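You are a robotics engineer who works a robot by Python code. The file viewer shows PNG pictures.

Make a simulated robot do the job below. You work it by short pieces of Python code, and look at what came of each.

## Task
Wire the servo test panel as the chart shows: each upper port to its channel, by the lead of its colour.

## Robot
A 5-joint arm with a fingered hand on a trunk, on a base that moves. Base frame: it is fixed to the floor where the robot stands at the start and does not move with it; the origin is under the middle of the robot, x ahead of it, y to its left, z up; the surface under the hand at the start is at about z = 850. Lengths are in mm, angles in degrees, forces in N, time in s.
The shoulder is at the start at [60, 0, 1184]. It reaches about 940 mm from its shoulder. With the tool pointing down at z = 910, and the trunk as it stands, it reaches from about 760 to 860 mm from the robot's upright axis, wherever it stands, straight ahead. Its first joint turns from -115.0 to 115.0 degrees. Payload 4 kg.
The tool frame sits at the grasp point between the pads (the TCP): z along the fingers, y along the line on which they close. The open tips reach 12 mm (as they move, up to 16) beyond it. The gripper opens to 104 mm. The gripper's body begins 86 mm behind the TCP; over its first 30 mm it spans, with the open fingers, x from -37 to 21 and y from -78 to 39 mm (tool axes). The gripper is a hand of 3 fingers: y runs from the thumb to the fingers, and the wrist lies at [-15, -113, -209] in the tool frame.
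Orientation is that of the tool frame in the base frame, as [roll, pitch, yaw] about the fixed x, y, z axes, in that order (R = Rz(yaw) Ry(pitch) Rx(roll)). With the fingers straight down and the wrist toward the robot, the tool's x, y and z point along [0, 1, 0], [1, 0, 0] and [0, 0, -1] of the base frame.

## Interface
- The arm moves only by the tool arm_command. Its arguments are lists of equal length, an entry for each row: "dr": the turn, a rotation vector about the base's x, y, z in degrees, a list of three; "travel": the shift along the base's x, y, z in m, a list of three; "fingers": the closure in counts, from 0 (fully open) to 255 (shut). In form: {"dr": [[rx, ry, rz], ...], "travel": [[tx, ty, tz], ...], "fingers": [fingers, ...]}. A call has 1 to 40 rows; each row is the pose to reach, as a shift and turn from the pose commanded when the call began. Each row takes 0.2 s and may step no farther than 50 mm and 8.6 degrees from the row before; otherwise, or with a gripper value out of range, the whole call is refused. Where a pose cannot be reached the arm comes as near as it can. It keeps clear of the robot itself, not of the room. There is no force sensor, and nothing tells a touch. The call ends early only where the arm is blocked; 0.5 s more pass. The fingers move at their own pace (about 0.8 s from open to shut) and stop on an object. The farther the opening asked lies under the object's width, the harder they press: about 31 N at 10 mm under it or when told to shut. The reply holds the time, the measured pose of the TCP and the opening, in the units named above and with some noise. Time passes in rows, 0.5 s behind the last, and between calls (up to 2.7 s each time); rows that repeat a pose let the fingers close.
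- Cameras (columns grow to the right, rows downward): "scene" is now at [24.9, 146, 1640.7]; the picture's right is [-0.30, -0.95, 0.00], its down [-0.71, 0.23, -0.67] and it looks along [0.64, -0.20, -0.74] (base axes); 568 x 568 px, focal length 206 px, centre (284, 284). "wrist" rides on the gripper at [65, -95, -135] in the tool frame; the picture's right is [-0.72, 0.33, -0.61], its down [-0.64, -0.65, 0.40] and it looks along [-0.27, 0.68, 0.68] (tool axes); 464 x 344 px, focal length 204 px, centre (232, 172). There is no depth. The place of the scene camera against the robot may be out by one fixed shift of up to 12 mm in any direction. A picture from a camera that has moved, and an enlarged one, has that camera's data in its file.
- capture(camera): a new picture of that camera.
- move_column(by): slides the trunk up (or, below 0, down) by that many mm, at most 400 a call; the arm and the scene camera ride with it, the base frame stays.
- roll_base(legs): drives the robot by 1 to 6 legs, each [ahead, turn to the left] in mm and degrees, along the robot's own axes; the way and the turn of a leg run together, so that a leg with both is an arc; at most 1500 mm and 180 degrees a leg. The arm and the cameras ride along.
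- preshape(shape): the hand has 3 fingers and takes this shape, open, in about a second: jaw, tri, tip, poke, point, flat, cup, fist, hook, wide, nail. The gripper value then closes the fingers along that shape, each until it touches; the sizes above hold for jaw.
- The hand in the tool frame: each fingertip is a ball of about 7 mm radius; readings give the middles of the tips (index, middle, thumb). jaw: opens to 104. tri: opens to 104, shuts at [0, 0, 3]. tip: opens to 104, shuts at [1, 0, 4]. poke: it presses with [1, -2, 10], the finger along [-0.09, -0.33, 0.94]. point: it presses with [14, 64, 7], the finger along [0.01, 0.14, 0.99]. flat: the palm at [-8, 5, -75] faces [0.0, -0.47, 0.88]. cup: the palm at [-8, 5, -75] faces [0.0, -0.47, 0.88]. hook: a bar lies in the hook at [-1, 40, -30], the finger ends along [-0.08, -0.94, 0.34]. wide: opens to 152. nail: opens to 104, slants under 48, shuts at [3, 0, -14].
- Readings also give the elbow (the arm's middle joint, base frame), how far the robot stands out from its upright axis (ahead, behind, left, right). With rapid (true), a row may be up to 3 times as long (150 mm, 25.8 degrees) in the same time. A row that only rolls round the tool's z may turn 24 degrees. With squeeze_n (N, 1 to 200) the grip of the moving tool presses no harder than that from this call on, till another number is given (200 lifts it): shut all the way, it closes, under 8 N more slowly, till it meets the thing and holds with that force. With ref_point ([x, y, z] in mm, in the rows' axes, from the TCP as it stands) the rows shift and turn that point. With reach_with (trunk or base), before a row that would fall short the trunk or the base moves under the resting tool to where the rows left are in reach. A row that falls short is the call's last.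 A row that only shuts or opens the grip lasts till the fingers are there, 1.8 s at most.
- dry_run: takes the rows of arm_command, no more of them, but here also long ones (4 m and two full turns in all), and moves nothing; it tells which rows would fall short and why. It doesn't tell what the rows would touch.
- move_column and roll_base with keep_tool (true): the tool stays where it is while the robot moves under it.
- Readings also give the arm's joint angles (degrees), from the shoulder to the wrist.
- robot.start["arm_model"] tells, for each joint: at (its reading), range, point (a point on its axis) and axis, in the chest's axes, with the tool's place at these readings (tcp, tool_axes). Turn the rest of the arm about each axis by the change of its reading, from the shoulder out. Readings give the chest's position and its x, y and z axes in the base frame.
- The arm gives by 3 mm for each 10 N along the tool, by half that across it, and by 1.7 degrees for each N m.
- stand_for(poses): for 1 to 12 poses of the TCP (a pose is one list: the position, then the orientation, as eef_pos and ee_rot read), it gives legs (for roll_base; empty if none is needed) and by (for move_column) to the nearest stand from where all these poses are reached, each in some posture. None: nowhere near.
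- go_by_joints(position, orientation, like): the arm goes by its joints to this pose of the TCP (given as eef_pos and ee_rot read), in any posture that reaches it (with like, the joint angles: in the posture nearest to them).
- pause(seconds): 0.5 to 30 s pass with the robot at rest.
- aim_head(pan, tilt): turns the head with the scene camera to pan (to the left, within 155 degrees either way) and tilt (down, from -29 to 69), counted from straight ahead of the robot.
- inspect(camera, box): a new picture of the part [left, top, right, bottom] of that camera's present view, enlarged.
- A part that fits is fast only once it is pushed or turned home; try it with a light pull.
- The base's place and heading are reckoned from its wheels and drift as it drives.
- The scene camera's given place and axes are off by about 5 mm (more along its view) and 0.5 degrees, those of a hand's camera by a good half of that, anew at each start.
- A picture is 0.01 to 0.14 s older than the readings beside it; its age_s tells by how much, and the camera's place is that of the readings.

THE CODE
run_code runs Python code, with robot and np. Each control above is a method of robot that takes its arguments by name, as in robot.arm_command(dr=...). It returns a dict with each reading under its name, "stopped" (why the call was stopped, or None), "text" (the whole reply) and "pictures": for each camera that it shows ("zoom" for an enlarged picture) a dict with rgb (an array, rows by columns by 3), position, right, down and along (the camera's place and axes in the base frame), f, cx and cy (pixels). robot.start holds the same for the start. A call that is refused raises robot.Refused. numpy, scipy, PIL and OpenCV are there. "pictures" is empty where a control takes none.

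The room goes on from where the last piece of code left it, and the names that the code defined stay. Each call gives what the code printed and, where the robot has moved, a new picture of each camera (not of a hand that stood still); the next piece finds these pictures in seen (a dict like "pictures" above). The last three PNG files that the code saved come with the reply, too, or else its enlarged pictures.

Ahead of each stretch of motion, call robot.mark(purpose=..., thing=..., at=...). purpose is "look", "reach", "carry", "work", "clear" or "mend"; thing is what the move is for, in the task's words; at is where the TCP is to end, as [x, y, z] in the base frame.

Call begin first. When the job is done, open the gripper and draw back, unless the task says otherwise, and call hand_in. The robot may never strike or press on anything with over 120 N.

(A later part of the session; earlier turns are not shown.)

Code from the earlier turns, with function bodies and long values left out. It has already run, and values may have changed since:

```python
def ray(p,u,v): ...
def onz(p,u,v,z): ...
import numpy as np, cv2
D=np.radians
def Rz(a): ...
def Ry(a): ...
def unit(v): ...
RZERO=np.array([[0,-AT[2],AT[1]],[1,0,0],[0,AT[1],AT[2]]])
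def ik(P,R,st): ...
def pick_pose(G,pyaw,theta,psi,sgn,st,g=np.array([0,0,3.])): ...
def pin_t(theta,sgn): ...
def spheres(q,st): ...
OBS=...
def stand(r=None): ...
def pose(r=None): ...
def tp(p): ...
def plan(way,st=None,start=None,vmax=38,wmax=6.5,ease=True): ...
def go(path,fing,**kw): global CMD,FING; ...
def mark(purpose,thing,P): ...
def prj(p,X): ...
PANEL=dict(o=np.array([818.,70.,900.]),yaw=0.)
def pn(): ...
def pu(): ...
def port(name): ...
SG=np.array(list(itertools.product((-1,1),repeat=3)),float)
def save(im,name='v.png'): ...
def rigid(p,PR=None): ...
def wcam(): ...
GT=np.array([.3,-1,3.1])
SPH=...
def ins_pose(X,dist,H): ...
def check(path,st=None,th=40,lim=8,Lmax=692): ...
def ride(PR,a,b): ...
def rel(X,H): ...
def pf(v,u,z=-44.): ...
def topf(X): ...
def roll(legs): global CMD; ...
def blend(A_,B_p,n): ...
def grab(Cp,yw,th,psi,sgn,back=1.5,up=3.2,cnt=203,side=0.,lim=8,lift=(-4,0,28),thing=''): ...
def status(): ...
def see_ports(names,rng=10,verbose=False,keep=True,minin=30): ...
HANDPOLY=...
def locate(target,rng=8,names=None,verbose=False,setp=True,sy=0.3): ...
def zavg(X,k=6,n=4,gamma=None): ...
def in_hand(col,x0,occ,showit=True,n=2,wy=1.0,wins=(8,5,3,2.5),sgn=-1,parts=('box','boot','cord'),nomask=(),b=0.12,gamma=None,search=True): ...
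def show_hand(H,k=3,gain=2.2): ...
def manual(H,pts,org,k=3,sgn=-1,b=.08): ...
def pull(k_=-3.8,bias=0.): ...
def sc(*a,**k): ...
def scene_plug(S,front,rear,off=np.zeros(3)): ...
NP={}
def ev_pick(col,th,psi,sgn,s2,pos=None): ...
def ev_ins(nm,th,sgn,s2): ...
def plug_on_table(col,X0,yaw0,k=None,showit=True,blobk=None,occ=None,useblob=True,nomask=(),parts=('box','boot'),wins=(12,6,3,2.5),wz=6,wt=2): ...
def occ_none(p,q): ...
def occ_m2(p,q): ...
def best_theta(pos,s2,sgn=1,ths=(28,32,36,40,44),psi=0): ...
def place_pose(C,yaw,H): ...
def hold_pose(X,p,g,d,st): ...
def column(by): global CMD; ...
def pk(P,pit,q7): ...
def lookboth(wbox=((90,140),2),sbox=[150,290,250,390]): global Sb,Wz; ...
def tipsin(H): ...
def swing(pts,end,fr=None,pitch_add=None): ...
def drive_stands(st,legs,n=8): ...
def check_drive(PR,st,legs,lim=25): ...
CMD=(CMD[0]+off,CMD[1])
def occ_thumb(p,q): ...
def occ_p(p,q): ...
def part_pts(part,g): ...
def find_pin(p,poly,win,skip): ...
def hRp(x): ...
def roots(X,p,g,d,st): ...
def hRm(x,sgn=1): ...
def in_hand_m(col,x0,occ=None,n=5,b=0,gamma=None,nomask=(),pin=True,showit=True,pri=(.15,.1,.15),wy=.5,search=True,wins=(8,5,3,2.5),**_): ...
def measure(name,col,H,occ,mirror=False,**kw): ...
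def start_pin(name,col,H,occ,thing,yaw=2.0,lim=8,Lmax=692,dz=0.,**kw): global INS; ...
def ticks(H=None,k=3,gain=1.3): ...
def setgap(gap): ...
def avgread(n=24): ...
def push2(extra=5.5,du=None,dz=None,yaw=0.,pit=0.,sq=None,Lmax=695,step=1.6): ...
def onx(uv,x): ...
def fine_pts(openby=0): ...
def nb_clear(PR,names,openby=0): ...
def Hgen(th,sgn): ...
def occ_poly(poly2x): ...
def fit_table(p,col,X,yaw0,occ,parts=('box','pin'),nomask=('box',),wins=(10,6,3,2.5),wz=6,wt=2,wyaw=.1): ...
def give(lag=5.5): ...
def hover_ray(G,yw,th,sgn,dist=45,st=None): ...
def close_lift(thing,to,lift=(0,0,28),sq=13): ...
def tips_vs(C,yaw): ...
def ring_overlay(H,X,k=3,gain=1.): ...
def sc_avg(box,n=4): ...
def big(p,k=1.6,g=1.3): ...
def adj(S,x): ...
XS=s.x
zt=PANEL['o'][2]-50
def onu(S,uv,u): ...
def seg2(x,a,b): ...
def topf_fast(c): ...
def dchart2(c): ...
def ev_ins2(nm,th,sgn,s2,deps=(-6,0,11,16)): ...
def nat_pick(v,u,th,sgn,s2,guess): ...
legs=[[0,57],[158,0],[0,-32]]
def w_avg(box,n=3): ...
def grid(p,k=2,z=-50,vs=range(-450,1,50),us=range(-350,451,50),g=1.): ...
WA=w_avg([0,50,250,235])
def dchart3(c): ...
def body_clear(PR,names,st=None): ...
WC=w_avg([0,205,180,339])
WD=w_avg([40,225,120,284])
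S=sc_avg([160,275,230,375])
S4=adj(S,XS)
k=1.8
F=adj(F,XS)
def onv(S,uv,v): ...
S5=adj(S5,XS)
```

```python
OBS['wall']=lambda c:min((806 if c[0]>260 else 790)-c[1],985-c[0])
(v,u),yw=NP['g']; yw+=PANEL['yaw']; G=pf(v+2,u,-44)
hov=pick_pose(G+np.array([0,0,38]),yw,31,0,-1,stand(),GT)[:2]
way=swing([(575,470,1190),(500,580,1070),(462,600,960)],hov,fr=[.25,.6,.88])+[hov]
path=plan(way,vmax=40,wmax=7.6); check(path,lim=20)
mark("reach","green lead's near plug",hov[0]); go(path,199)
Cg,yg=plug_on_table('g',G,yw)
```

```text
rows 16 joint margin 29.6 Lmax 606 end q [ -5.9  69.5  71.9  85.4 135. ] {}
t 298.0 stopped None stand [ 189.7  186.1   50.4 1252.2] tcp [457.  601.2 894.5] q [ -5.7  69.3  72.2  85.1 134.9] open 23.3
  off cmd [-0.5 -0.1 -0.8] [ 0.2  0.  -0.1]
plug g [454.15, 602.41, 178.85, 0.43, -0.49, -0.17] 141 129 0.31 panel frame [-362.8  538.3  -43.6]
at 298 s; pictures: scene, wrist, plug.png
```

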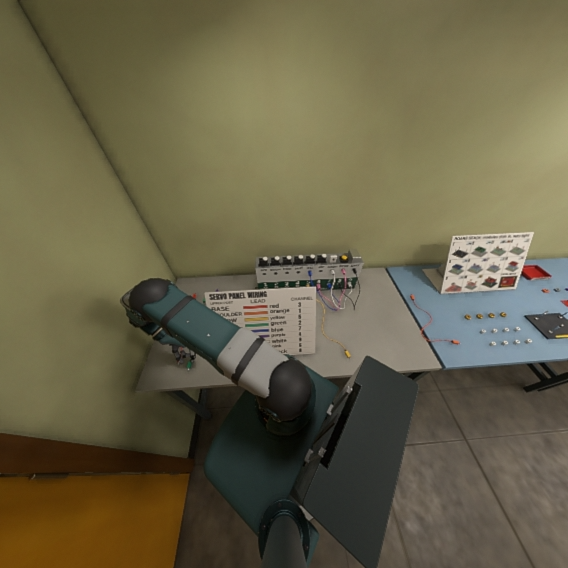

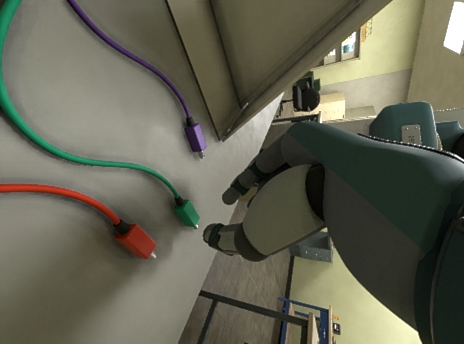

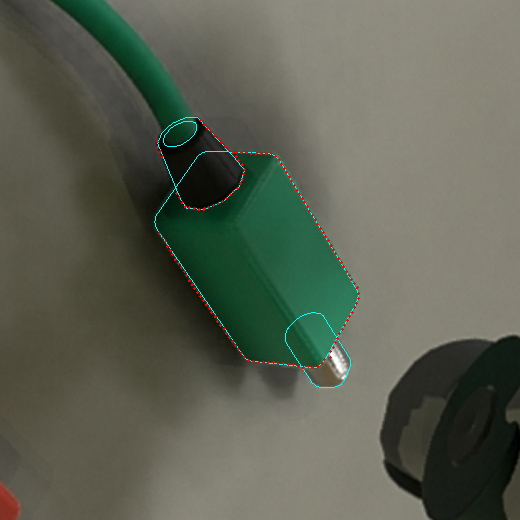

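```python
grab(Cg,yg,31,0,-1,back=2.0,up=2.3,cnt=199,thing="green lead's near plug")
Cin=tips_vs(Cg,yg)
close_lift("green lead to channel 2",port('L2')-pn()*45,lift=(-10,0,26),sq=14)
Hg=in_hand('g',np.r_[Cin,31,0,0],occ_m2,n=3); tipsin(Hg)
S=adj(sc_avg([105,260,215,380],2),XS); im=np.ascontiguousarray(big(S,1.6,1.6).astype(np.uint8))
for c,r,n in spheres(ik(*CMD,stand())[0],stand()):
    d=(c-S['position'])@S['along']; e=np.array([prj(S,c+r*v) for v in np.concatenate([SPH*s for s in SG])])*1.6
    cv2.polylines(im,[cv2.convexHull(e.astype(np.int32))],True,(255,80,80),1)
save(im,'s.png')
```

```text
mis 1.7
rows 5 joint margin 29.8 Lmax 617 end q [ -5.8  74.6  68.2  84.1 135. ] {'table': (11, 'finger')}
t 299.1 stopped None stand [ 189.7  186.    50.4 1252.2] tcp [457.  599.2 862.2] q [ -5.7  73.8  69.2  83.6 134.9] open 23.3
  off cmd [-0.5 -2.1  2.2] [ 0.1  0.1 -0. ]
[[0.3, 19.3, 4.4], [-8.3, -3.8, -47.8], [0.1, -20.7, 2.9]]
tips vs plug [array([-1.9, 20.3,  1.2]), array([ -1.3, -19.7,   2.6])]
t 299.8 stopped None stand [ 189.6  185.8   50.4 1252.2] tcp [456.1 599.9 863.6] q [ -5.8  73.8  69.2  83.7 135. ] open 9.8
  off cmd [-1.4 -1.5  3.6] [-0.   0.1  0. ]
[-0.3, 12.4, 4.5] [0.0, -13.2, 2.7]
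t 301.1 stopped None stand [ 189.9  186.2   50.4 1252.2] tcp [446.6 601.7 886.8] q [ -6.9  69.6  73.4  83.6 135.2] open 8.4
  off cmd [-0.9  0.3  0.8] [ 0.  -0.2 -0.1]
[1.2, 9.3, 3.6] [0.0, -13.3, 3.0]
hand [2.91, -0.76, 5.4, 30.13, 0.86, -0.4] 154 151 0.13 tip [-16.99, -0.42, 16.94] ym -1.7
tips in plug frame [array([ 0.7, 10. ,  2.5]), array([  1.1, -12.6,   3.4])]
at 301 s; pictures: scene, wrist, tips.png, hand.png, s.png
```

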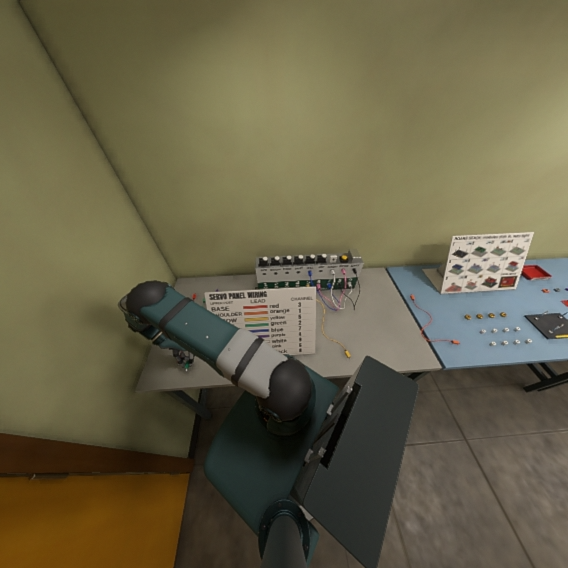

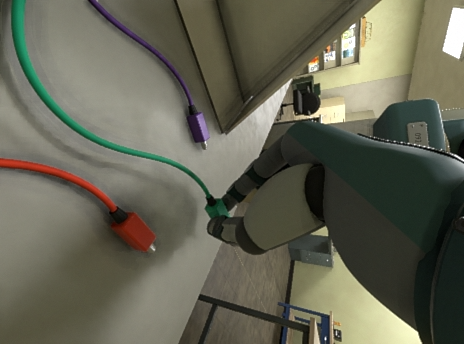

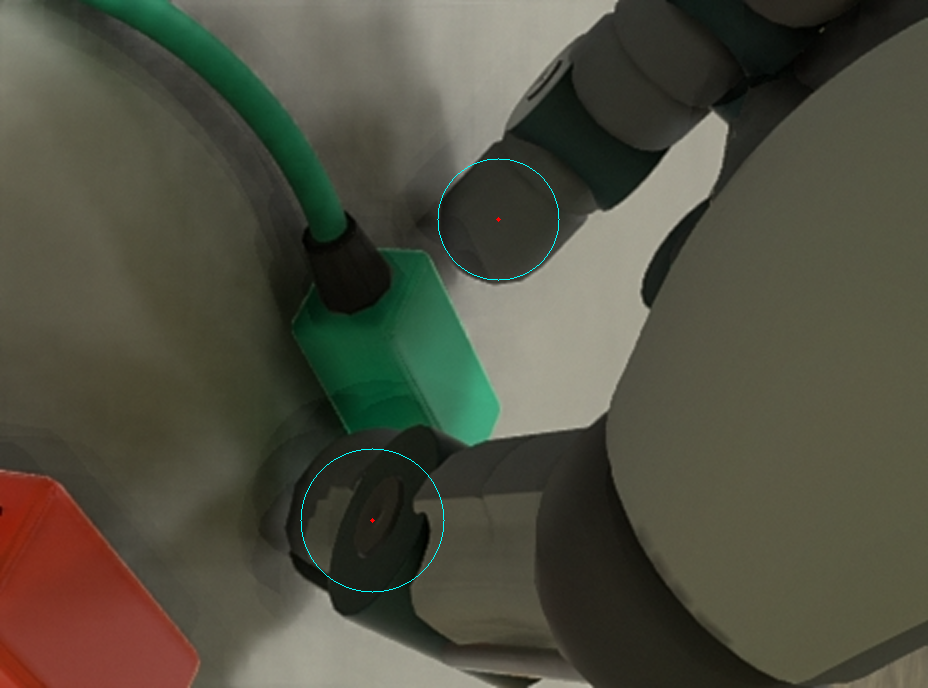

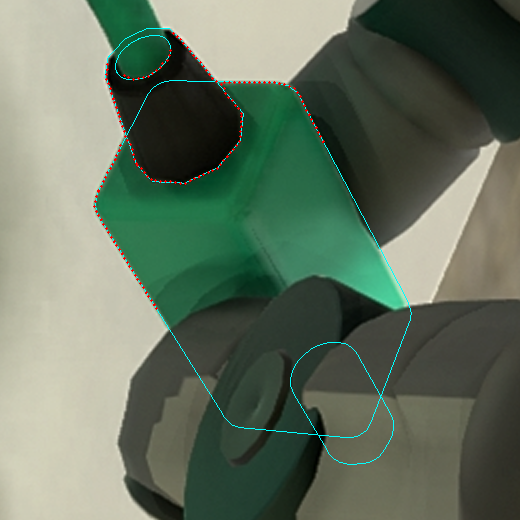

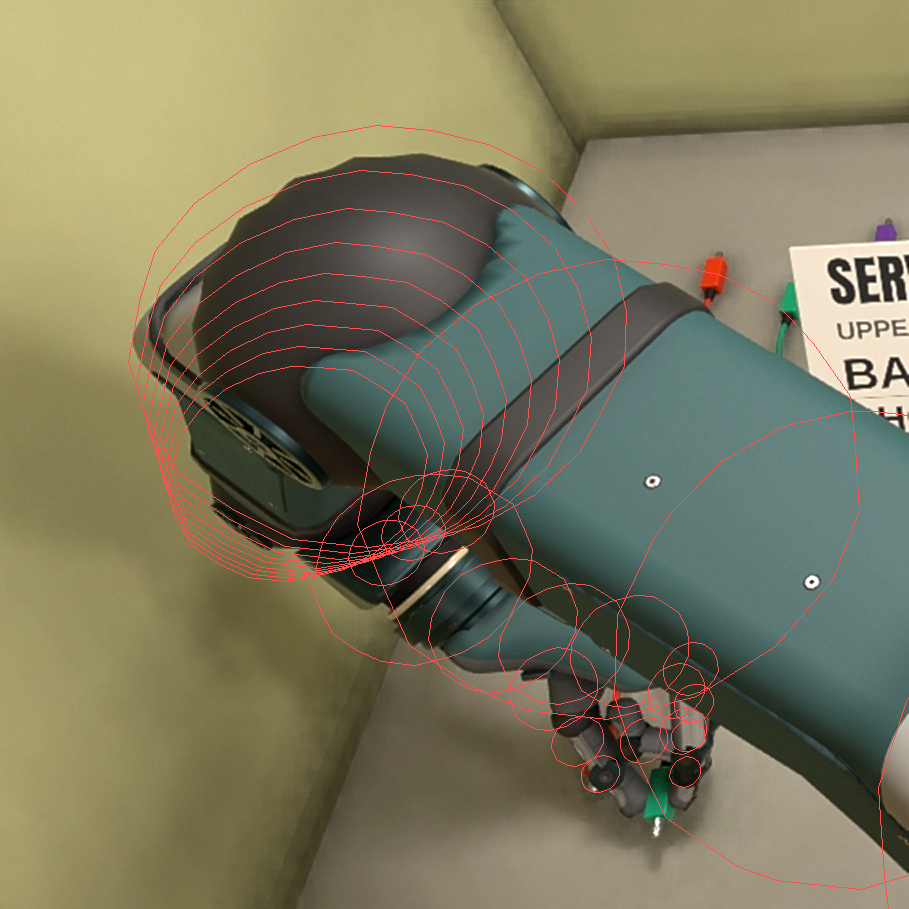

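```python
def pin_dir(PR,H): 
    d=PR[1]@H['d']; return round(np.degrees(np.arctan2(d[1],d[0]))%360),round(np.degrees(np.arcsin(d[2]))),round((PR[1]@H['R'][:,2])[2],2)
way=[pk(pf(-440,536,25),222,138),pk(pf(-545,528,85),212,140)]
for w_ in way: print(pin_dir(w_,Hg),ik(*w_,stand())[0])
path=plan(way,vmax=24,wmax=6); check(path,lim=20)
mark("carry","green lead, drawn out from under the purple cord",way[-1][0]); go(path,255)
S=adj(sc_avg([140,275,230,400],2),XS); save(big(S,1.7),'s.png')
```

```text
(189, -4, np.float64(1.0)) [-15.8  57.7  90.   74.3 138. ]
(202, -10, np.float64(0.97)) [-31.   39.8 109.7  62.5 140. ]
rows 11 joint margin 32.0 Lmax 595 end q [-31.   39.8 109.7  62.5 140. ] {'wall': (38, 'fore')}
t 303.8 stopped None stand [ 189.8  186.2   50.4 1252.2] tcp [269.3 593.6 983.9] q [-31.2  39.5 110.1  62.2 140. ] open 8.3
  off cmd [-2.6 -0.9  0.4] [ 0.2 -0.   0.2]
at 304 s; pictures: scene, wrist, s.png
```

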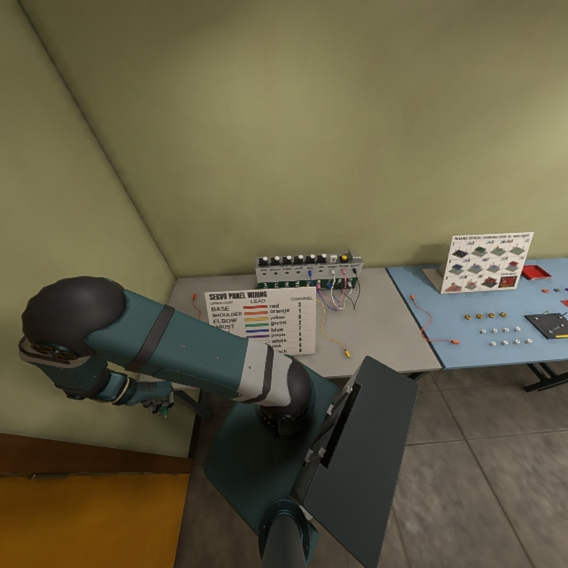

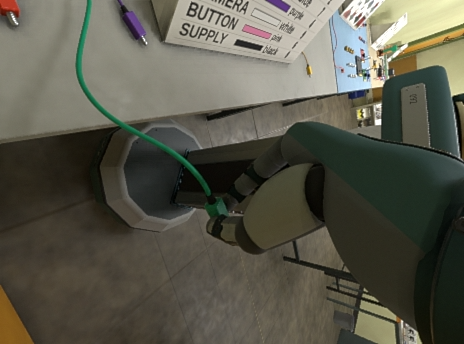

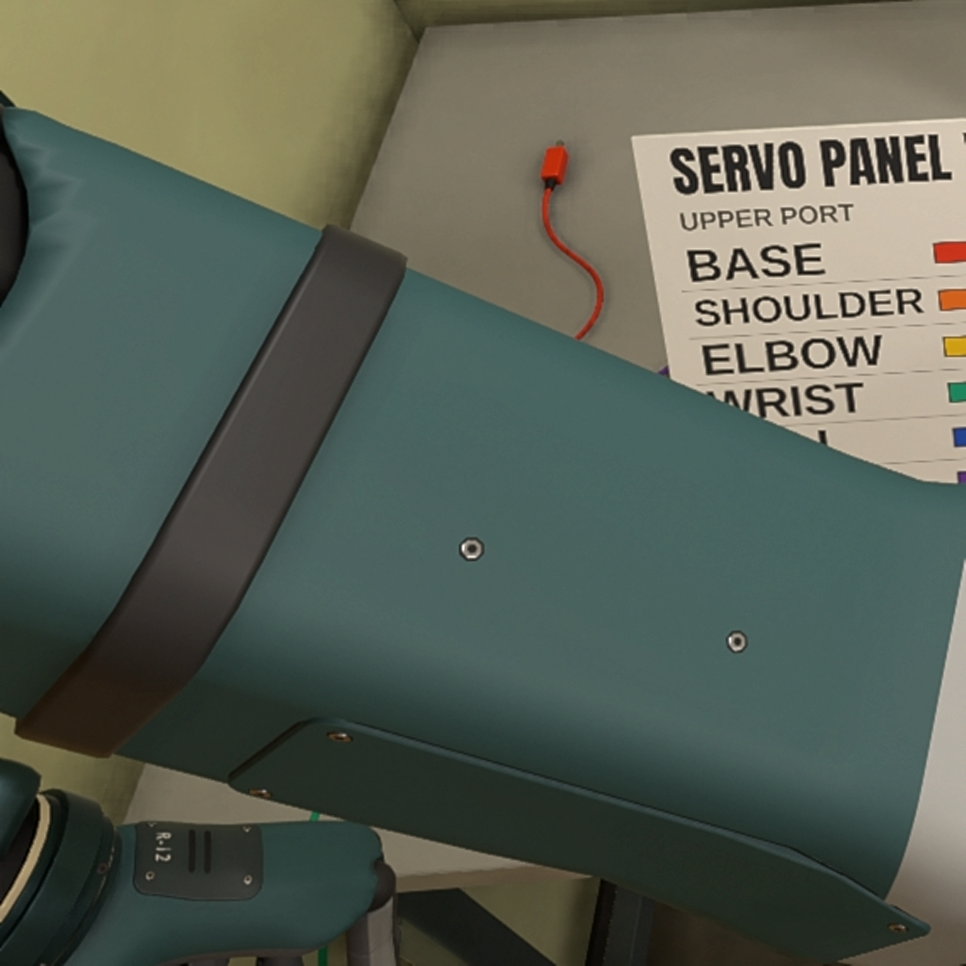

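```python
def seeable(PR,pts):
    W=rigid(dict(f=204.1,cx=232.,cy=172.),PR); o=[]
    for X in pts:
        uv=prj(W,X); o.append((int(uv[0]),int(uv[1]),'H' if cv2.pointPolygonTest(HANDPOLY,tuple(map(float,uv)),True)>0 else ''))
    return o
pts=[pf(-300,520,-50),pf(-200,520,-50),pf(-100,500,-50),pf(0,490,-50)]
for pit,q7 in ((200,90),(190,60),(185,30),(180,0),(170,-30)):
    w_=pk(pf(-450,530,205),pit,q7); print(pit,q7,pin_dir(w_,Hg),seeable(w_,pts),ik(*w_,stand())[0])
```

```text
200 90 (227, -5, np.float64(0.82)) [(184, 72, ''), (201, 14, ''), (229, -38, ''), (252, -97, '')] [-13.5  23.8 109.9  66.3  90. ]
190 60 (254, -14, np.float64(0.71)) [(240, 111, ''), (273, 79, ''), (309, 56, ''), (341, 31, '')] [-13.   20.5 114.2  55.3  60. ]
185 30 (285, -20, np.float64(0.67)) [(261, 156, ''), (300, 146, 'H'), (337, 145, 'H'), (369, 140, 'H')] [-14.1  20.1 114.4  50.5  30. ]
180 0 (318, -24, np.float64(0.69)) [(255, 203, 'H'), (291, 213, 'H'), (321, 230, ''), (349, 242, 'H')] [-16.4  18.8 115.8  45.4  -0. ]
170 -30 (355, -22, np.float64(0.8)) [(213, 243, ''), (239, 272, ''), (257, 304, ''), (276, 330, '')] [-19.3  13.3 123.3  33.4 -30. ]
at 304 s; pictures: none, as the robot has not moved
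```

```python
w_=pk(pf(-445,532,200),188,62)
path=plan(swing([pf(-505,530,145)],w_,fr=[.45])+[w_],vmax=30,wmax=7.6); check(path,lim=20)
mark("carry","green lead to channel 2",w_[0]); go(path,255)
WC=w_avg([190,0,390,148]); save(grid(WC,2.3,vs=range(-400,101,50),us=range(350,701,50)),'a.png')
Hg=in_hand('g',Hg['x'],occ_m2,n=2)
```

```text
rows 11 joint margin 31.0 Lmax 457 end q [-12.5  20.  115.5  52.4  62. ] {}
t 306.8 stopped None stand [ 189.8  186.4   50.4 1252.2] tcp [ 370.3  596.8 1099. ] q [-12.5  19.7 116.   52.4  62.2] open 8.4
  off cmd [-1.6 -0.4  0.5] [-0.1 -0.1  0.1]
hand [2.55, -1.14, 5.49, 25.12, -3.95, -2.0] 149 131 0.27 tip [-18.22, -2.72, 15.23] ym -1.6
at 308 s; pictures: scene, wrist, a.png, hand.png
```

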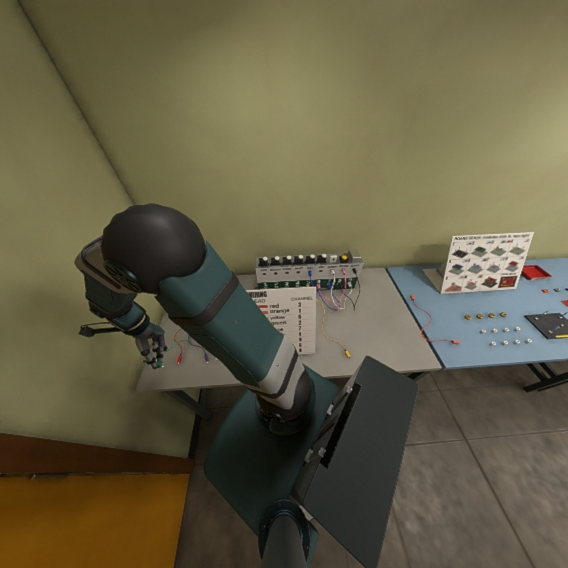

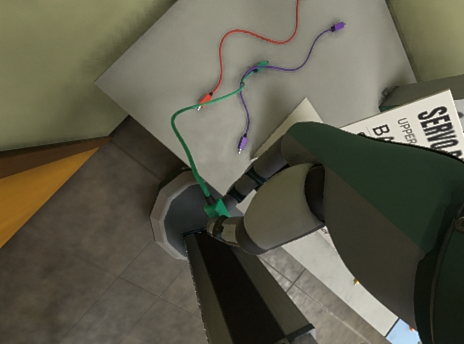

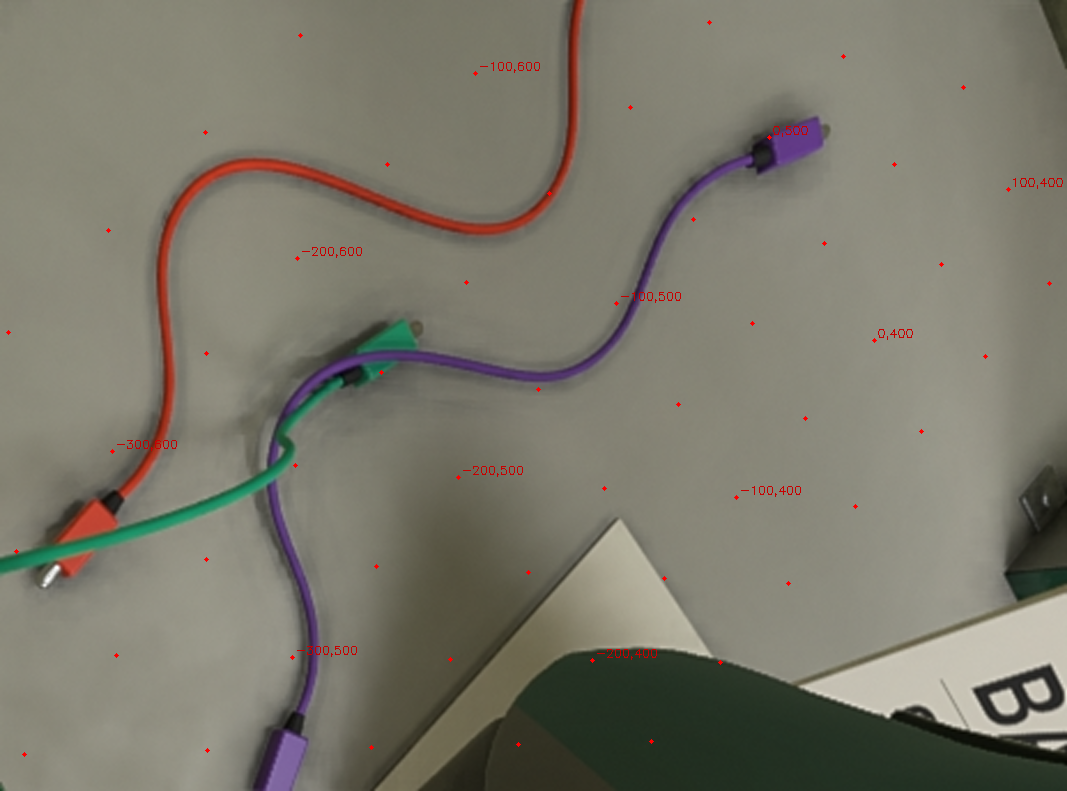

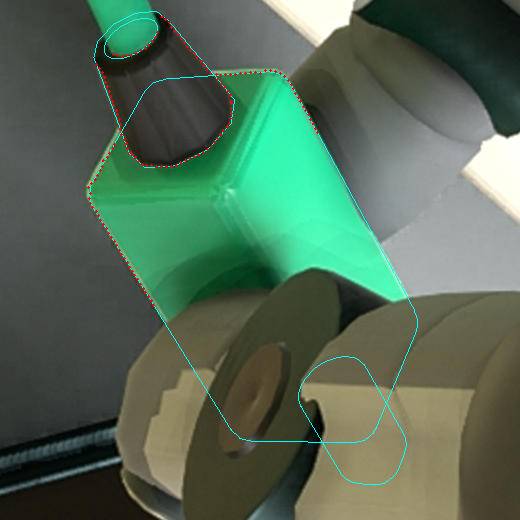

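```python
Ht=dict(d=pin_t(24,-1),R=np.array([pin_t(24,-1),[0,1.,0],np.cross(pin_t(24,-1),[0,1.,0])]).T)
print('      ',[q for q in range(60,-171,-25)])
for pit in (190,170,150,135,120,105,90,75):
    o=[]
    for q7 in range(60,-171,-25):
        R=Ry(pit)@Rz(q7)@RZERO; o.append('%5.2f/%3.0f'%((R@Ht['R'][:,2])[2],np.degrees(np.arcsin((R@Ht['d'])[2]))))
    print(pit,' '.join(o))
for P in (pf(-300,520,350),pf(-200,520,400),pf(-130,480,430),pf(-110,300,430),pf(-110,170,430),pf(-130,0,430),pf(-240,-80,380)):
    print(topf(P),[(pit,ik(*pk(P,pit,-150),stand())[0].round(0).tolist()[1:4]) for pit in (95,110,125,140)])
```

```text
[60, 35, 10, -15, -40, -65, -90, -115, -140, -165]
190  0.73/ -9  0.68/-11  0.64/-15  0.61/-19  0.60/-23  0.61/-26  0.65/-29  0.69/-29  0.75/-27  0.79/-24
170  0.71/-29  0.76/-26  0.80/-23  0.83/-19  0.84/-15  0.82/-11  0.79/ -9  0.74/ -9  0.69/-11  0.64/-14
150  0.59/-48  0.74/-40  0.87/-29  0.95/-16  0.97/ -5  0.93/  5  0.84/ 10  0.70/ 11  0.55/  6  0.42/ -3
135  0.46/-61  0.67/-48  0.85/-31  0.97/-13  1.00/  3  0.94/ 16  0.80/ 25  0.61/ 25  0.40/ 19  0.21/  6
120  0.30/-72  0.55/-52  0.77/-31  0.92/ -9  0.96/ 11  0.89/ 28  0.72/ 39  0.48/ 40  0.23/ 31 -0.00/ 14
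105  0.11/-75  0.40/-52  0.64/-28  0.80/ -5  0.85/ 18  0.77/ 38  0.58/ 53  0.32/ 55  0.03/ 42 -0.22/ 22
90 -0.08/-66  0.22/-46  0.47/-24  0.64/  0  0.68/ 24  0.60/ 46  0.41/ 66  0.14/ 69 -0.16/ 51 -0.43/ 28
75 -0.26/-53  0.02/-38  0.27/-18  0.43/  5  0.47/ 28  0.39/ 52  0.20/ 75 -0.06/ 80 -0.34/ 56 -0.60/ 33
[-300.  520.  350.] [(95, [11.0, 154.0, -70.0]), (110, [-4.0, 153.0, -39.0]), (125, [-11.0, 147.0, -11.0]), (140, [-10.0, 136.0, 14.0])]
[-200.  520.  400.] [(95, [7.0, 143.0, -55.0]), (110, [-2.0, 139.0, -27.0]), (125, [-5.0, 131.0, -1.0]), (140, [-3.0, 120.0, 23.0])]
[-130.  480.  430.] [(95, [6.0, 137.0, -48.0]), (110, [-1.0, 132.0, -21.0]), (125, [-3.0, 123.0, 4.0]), (140, [0.0, 111.0, 28.0])]
[-110.  300.  430.] [(95, [-3.0, 147.0, -49.0]), (110, [-11.0, 142.0, -21.0]), (125, [-13.0, 133.0, 5.0]), (140, [-10.0, 122.0, 28.0])]
[-110.  170.  430.] [(95, [-6.0, 150.0, -50.0]), (110, [-14.0, 145.0, -21.0]), (125, [-16.0, 136.0, 5.0]), (140, [-13.0, 125.0, 28.0])]
[-130.    0.  430.] [(95, [-4.0, 149.0, -50.0]), (110, [-13.0, 144.0, -21.0]), (125, [-15.0, 135.0, 5.0]), (140, [-11.0, 123.0, 28.0])]
[-240.  -80.  380.] [(95, [6.0, 151.0, -58.0]), (110, [-10.0, 151.0, -27.0]), (125, [-21.0, 149.0, -3.0]), (140, [-19.0, 138.0, 21.0])]
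at 308 s; pictures: none, as the robot has not moved
```

```python
way=[pk(pf(-460,528,238),186,20),pk(pf(-400,530,248),178,-50),pk(pf(-325,535,258),160,-115),pk(pf(-275,535,295),135,-155),pk(pf(-225,530,370),112,-165),pk(pf(-165,515,440),104,-165)]
path=plan(way,vmax=34,wmax=8.0); check(path,lim=20); print([pin_dir(p_,Ht)[2] for p_ in path[::3]])
mark("carry","green lead to channel 2",way[-1][0]); go(path,255)
Hg=in_hand('g',Hg['x'],occ_m2,n=1)
```

```text
rows 36 joint margin 3.7 Lmax 458 end q [   8.8   -0.7  135.9  -31.3 -164.9] {}
[np.float64(0.73), np.float64(0.7), np.float64(0.68), np.float64(0.69), np.float64(0.72), np.float64(0.76), np.float64(0.79), np.float64(0.77), np.float64(0.65), np.float64(0.39), np.float64(0.01), np.float64(-0.21)]
t 316.3 stopped None stand [ 189.8  186.    50.4 1252.2] tcp [ 649.5  575.2 1340.1] q [   8.9   -1.2  136.   -30.8 -164.9] open 6.9
  off cmd [-2.1 -1.3  1.6] [0.  0.  0.1]
hand [3.51, -0.81, 6.32, 28.83, -4.99, -3.27] 153 147 0.12 tip [-16.56, -2.8, 17.37] ym -1.4
at 317 s; pictures: scene, wrist, hand.png
```

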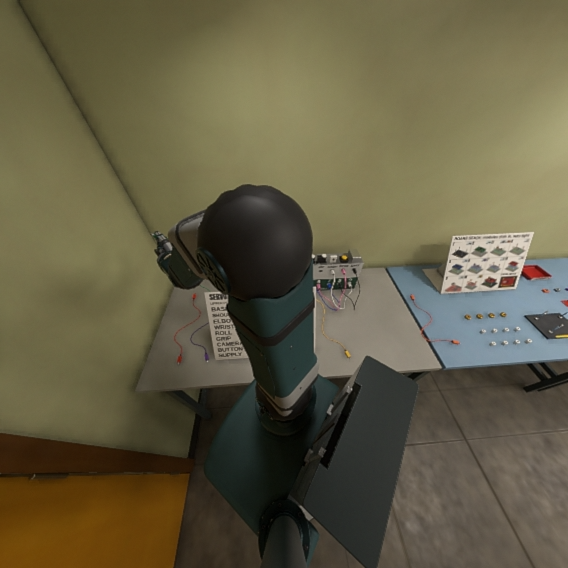

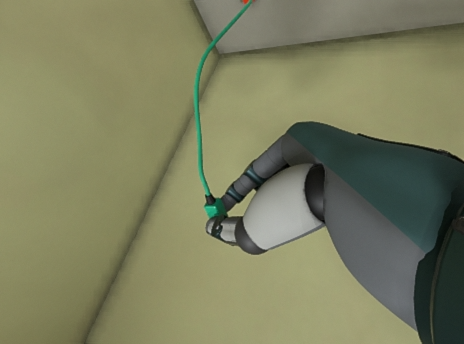

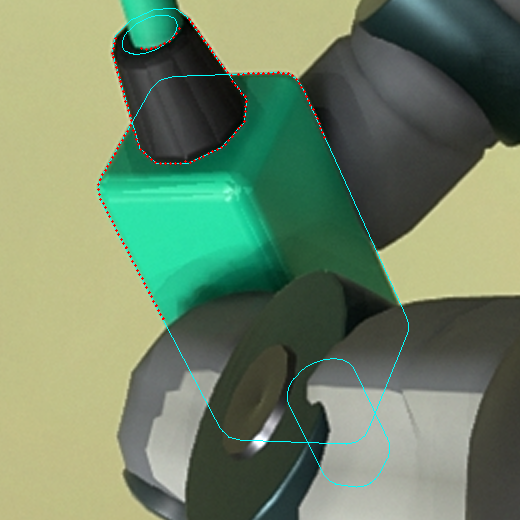

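```python
S=adj(sc_avg([135,225,275,385],1),XS); im=np.ascontiguousarray(big(S,1.7,1.4).astype(np.uint8))
for dz in (0,100,200,300,400): cv2.circle(im,tuple((prj(S,CMD[0]-[0,0,dz])*1.7).astype(int).tolist()),3,(255,255,0),-1)
save(im,'s.png'); print(pin_dir(CMD,Hg))
```

```text
(100, 28, np.float64(-0.25))
at 320 s; pictures: s.png
```

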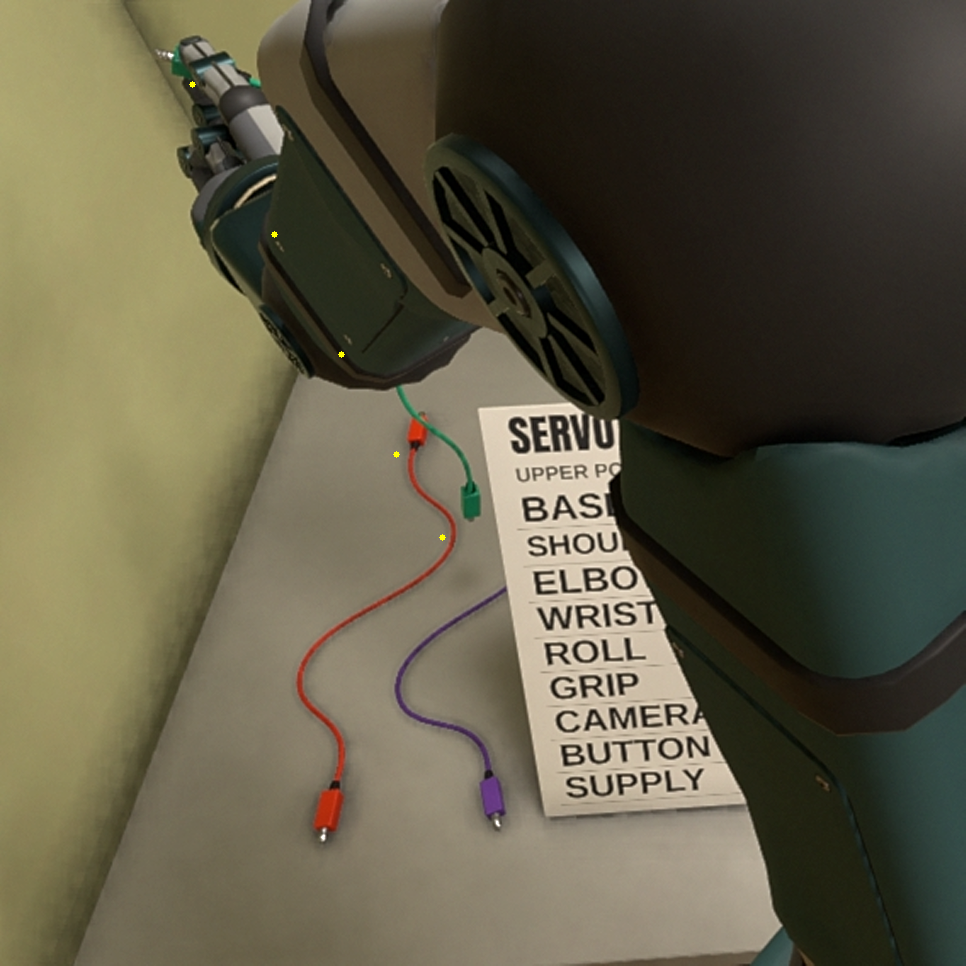

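```python
Hg=in_hand('g',Hg['x'],occ_m2,n=1,showit=False)
def hang(PR,H,Lh=385,arm=48):
    d=-(PR[1]@H['d']); h=np.array([d[0],d[1],0]); el=np.arcsin(-d[2])
    return PR[0]+unit(h)*arm*(1-np.sin(el))/(1-np.sin(D(28)))**1*np.clip(1,0,1)**1*.85-[0,0,Lh-45*(np.sin(D(28))-np.sin(el))]
for pit,q7 in ((120,-160),(135,-150),(145,-140),(155,-130)):
    w_=pk(pf(-215,-60,370),pit,q7); t_=hang(w_,Hg); print(pit,q7,pin_dir(w_,Hg),topf(t_),seeable(w_,[t_,t_+[0,0,40]]),ik(*w_,stand())[0])
```

```text
hand [3.77, -0.99, 5.71, 36.44, -5.44, -2.74] 151 143 0.1 tip [-14.65, -3.17, 19.31] ym -1.4
120 -160 (8, 22, np.float64(0.06)) [-262.1  -67.3  -11. ] [(255, -24, ''), (253, -14, '')] [  75.   -16.2  151.6  -15.2 -155.9]
135 -150 (1, 15, np.float64(0.32)) [-272.3  -62.2   -5.3] [(206, 19, ''), (206, 25, '')] [  78.4  -17.4  141.6   10.8 -149.9]
145 -140 (352, 8, np.float64(0.49)) [-280.3  -52.    -0.4] [(179, 46, ''), (180, 50, '')] [  78.   -14.1  133.1   26.  -140. ]
155 -130 (343, 0, np.float64(0.61)) [-288.9  -38.9    6.1] [(164, 75, ''), (165, 76, '')] [  77.7   -9.   124.    40.  -130. ]
at 322 s; pictures: 1616_zoom.png
```

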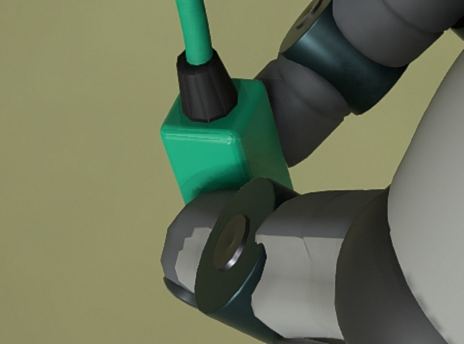

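```python
def smooth_plan(way,n,start=None):
    base=plan(way,vmax=3,wmax=.6,ease=False,start=start); t=np.arange(1,n+1)/n
    a=.22; s=np.where(t<a,t*t/(2*a),np.where(t>1-a,(1-a)-(1-t)**2/(2*a),t-a/2))/(1-a)
    return [base[min(len(base)-1,max(0,int(round(x*len(base)))-1))] for x in s]
way=[pk(pf(-115,400,455),112,-165),pk(pf(-92,200,460),120,-163),pk(pf(-92,20,458),125,-160),pk(pf(-148,-72,425),132,-155),pk(pf(-195,-100,352),138,-148)]
path=smooth_plan(way,26); check(path,lim=20); print(max(np.linalg.norm(a[0]-b[0]) for a,b in zip(path,path[1:])),[pin_dir(p_,Hg)[2] for p_ in path[::4]])
mark("carry","green lead to channel 2, its tail to the table right of the chart",way[-1][0]); go(path,255)
Hg=in_hand('g',Hg['x'],occ_m2,n=1)
t_=hang(CMD,Hg); print(topf(t_)); WC=w_avg([110,0,290,134],1); save(grid(WC,2.3),'a.png')
```

```text
rows 26 joint margin 2.4 Lmax 378 end q [  81.6   -8.   134.8   11.2 -148. ] {}
35.85932863113008 [np.float64(-0.19), np.float64(-0.13), np.float64(-0.04), np.float64(0.04), np.float64(0.11), np.float64(0.27), np.float64(0.37)]
t 328.1 stopped None stand [ 189.8  186.    50.4 1252.2] tcp [ 610.8  -39.5 1251.1] q [  81.8   -8.4  135.    11.4 -148. ] open 7.8
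  off cmd [-2.6 -1.4  0.6] [-0.1  0.  -0.2]
hand [2.49, -0.89, 5.68, 32.02, -5.05, -2.73] 145 132 0.24 tip [-16.94, -2.91, 17.82] ym -1.2
[-253.  -101.3  -22.9]
at 331 s; pictures: scene, wrist, hand.png, a.png
```

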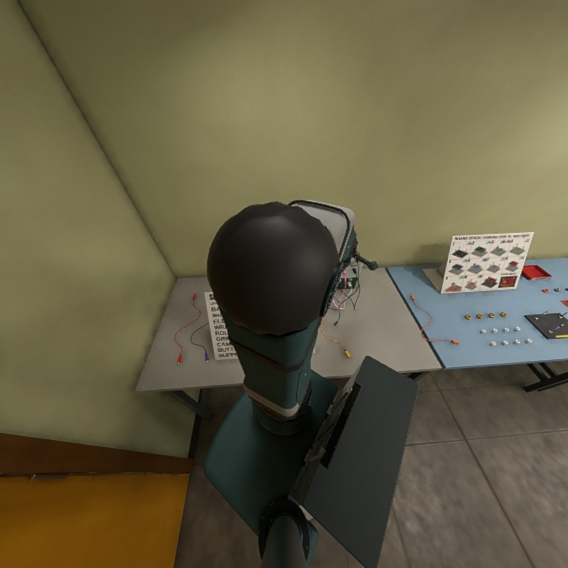

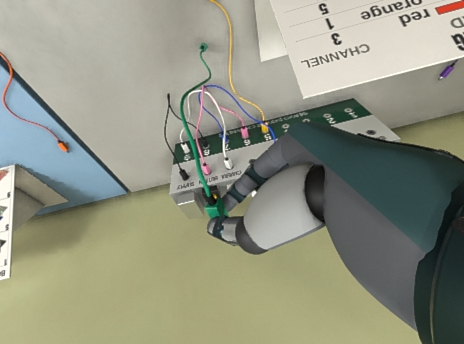

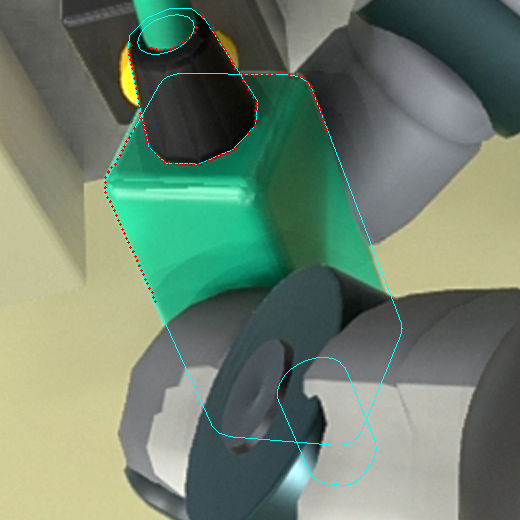

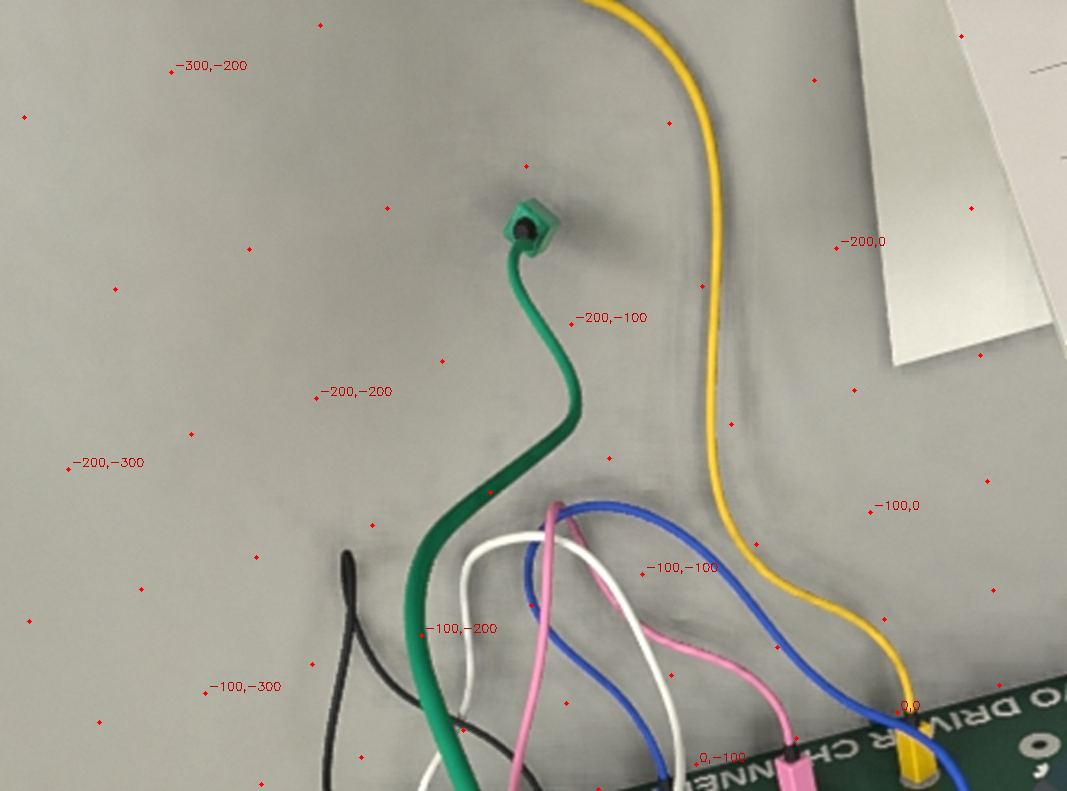

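```python
way=[pk(pf(-210,-96,325),138,-148),pk(pf(-172,-78,292),139,-148),pk(pf(-120,-52,255),141,-146),pk(pf(-88,10,222),145,-140)]
path=plan(way,vmax=20,wmax=5); check(path,lim=20)
mark("carry","green lead to channel 2, its tail to the table right of the chart",way[-1][0]); go(path,255)
Hg=in_hand('g',Hg['x'],occ_m2,n=2)
c=prj(wcam(),pf(-200,-80,-50)); print(c); l=max(0,c[0]-90); t=max(0,c[1]-67); WC=w_avg([l,t,l+180,t+134],1); save(grid(WC,2.3),'a.png')
```

```text
rows 14 joint margin 7.2 Lmax 373 end q [  64.8   16.2  127.7    1.1 -140. ] {'chart': (28, 'knuckle')}
t 334.6 stopped None stand [ 189.8  186.    50.4 1252.2] tcp [ 720.7   71.1 1121.2] q [  64.9   16.   127.8    1.3 -140.1] open 7.7
  off cmd [-1.2  0.6  0.7] [-0.   0.2 -0.1]
hand [2.77, -0.31, 5.96, 28.83, -6.15, -3.57] 155 141 0.15 tip [-17.26, -2.77, 16.99] ym -0.8
[116.2  26.4]
at 335 s; pictures: scene, wrist, hand.png, a.png
```

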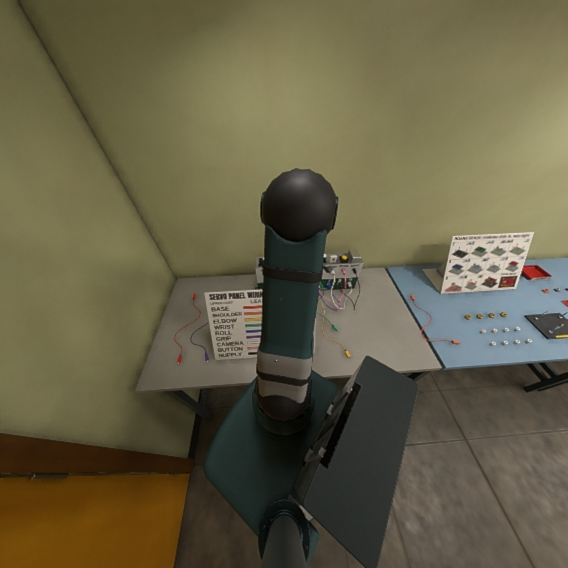

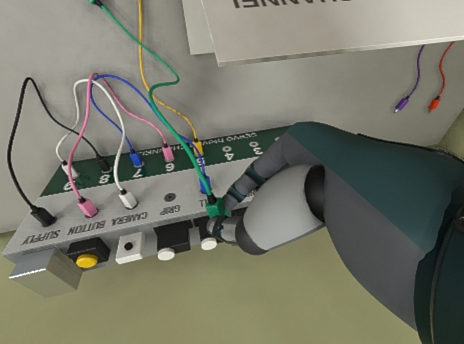

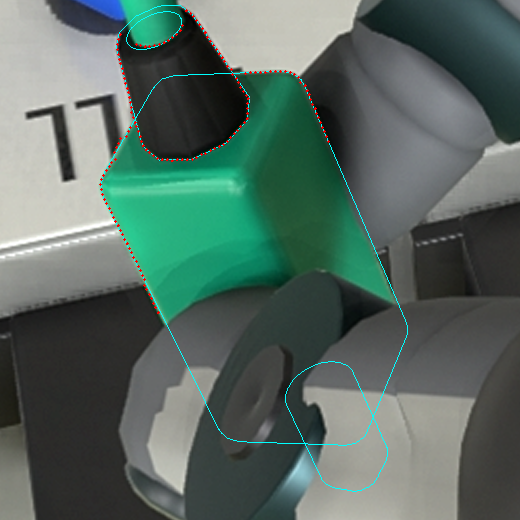

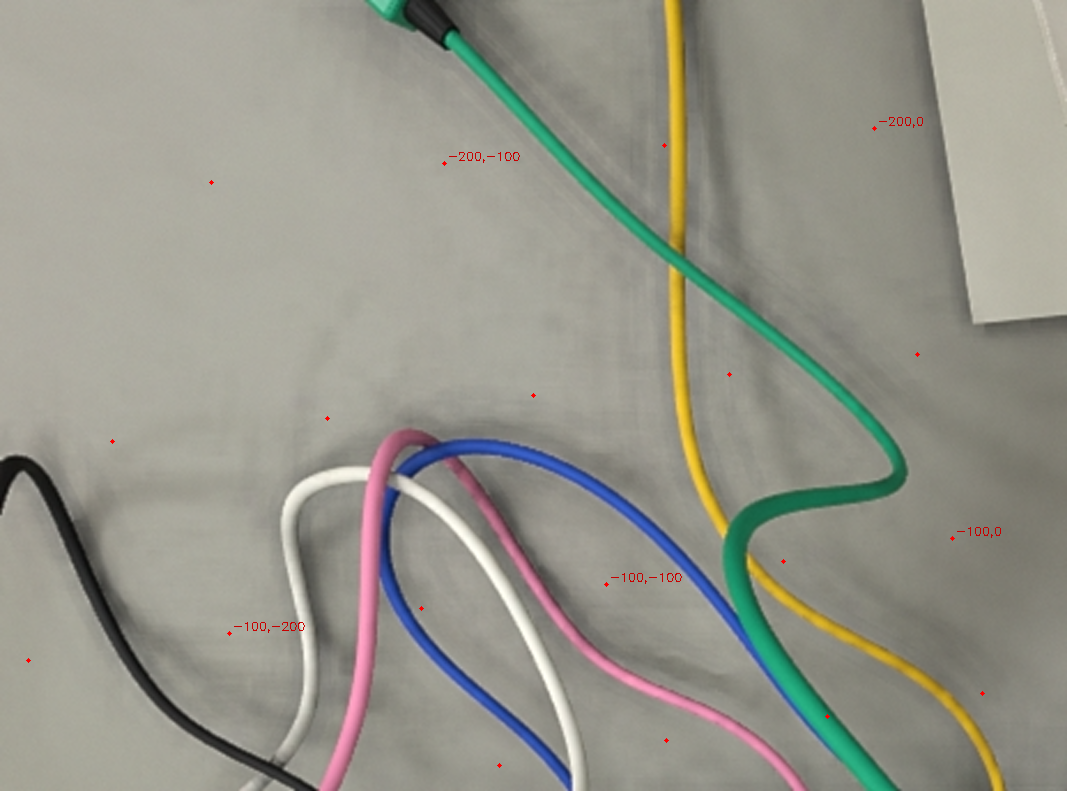

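```python
X=port('L2'); end=ins_pose(X,10,Hg); above=ins_pose(X+[0,0,60],15,Hg)
way=swing([pf(-70,105,172)],above,fr=[.55])+[above,end]
path=plan(way,vmax=24,wmax=5); check(path,lim=8)
mark("carry","green plug to channel 2",end[0]); go(path,255)
locate('L2',rng=8,verbose=False)
Hg=in_hand('g',Hg['x'],occ_m2,n=3); rel(port('L2'),Hg); tipsin(Hg)
```

```text
rows 15 joint margin 19.7 Lmax 493 end q [  46.8   52.1  102.4    6.8 -108.6] {'chart': (16, 'cam'), 'panel': (30, 'thumb')}
t 338.2 stopped None stand [ 190.   186.    50.4 1252.2] tcp [775.9 229.3 901.5] q [  46.7   52.   102.9    6.5 -108.3] open 8.4
  off cmd [-2.6  0.1 -1.8] [ 0.1  0.1 -0.2]
locate L2 L3L4 [813.83, 222.44, 900.49, -0.06, 0.0, -0.66] moved [1.88, -1.87, 2.02] sd [0.5, 0.12, 0.47] res 0.0
hand [2.36, -0.91, 5.68, 29.42, -4.16, -6.22] 153 150 0.14 tip [-17.63, -2.57, 16.95] ym -1.1
tip rel socket [-11.63, 2.16, -2.01] dir err [1.1, -1.8]
tips in plug frame [array([-0.6, 10.1,  2.9]), array([  0.8, -11.8,   3.2])]
at 338 s; pictures: scene, wrist, hand.png
```

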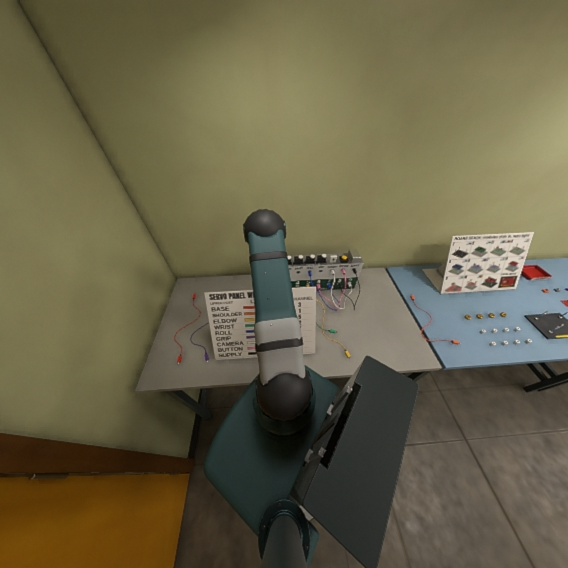

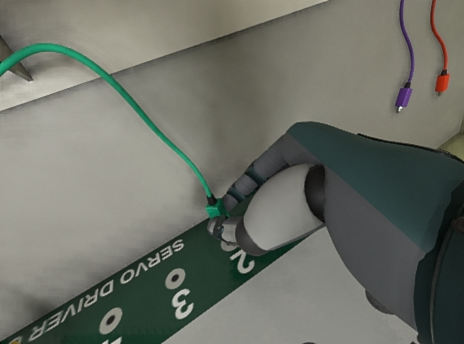

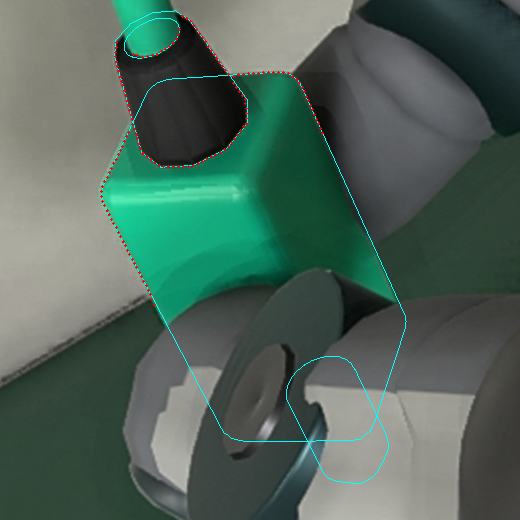

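```python
so=see_ports(['L2','L3','L4','L5','U2','U3','U4'],rng=5,verbose=True,keep=False)
p=zavg(port('L2'),6,3); im=np.ascontiguousarray(big(p,2,1.3).astype(np.uint8)); a=np.linspace(0,2*np.pi,60)
for r_ in (9.09,3.2):
    Q=port('L2')+r_*(np.cos(a)[:,None]*pu()+np.sin(a)[:,None]*np.array([0,0,1.])); cv2.polylines(im,[np.round(prj(p,Q)*2).astype(np.int32)],True,(255,0,0),1)
save(im,'a.png')
```

```text
L2 [230.1 242.6] [813.83, 222.89, 900.49] r 9.31 sc 0.54 inl 32 False
L3 [175.2 278.2] [813.09, 167.47, 900.63] r 9.09 sc 0.85 inl 71 True
L4 [110.8 320. ] [812.36, 112.58, 900.83] r 9.06 sc 0.86 inl 65 True
at 338 s; pictures: a.png
```

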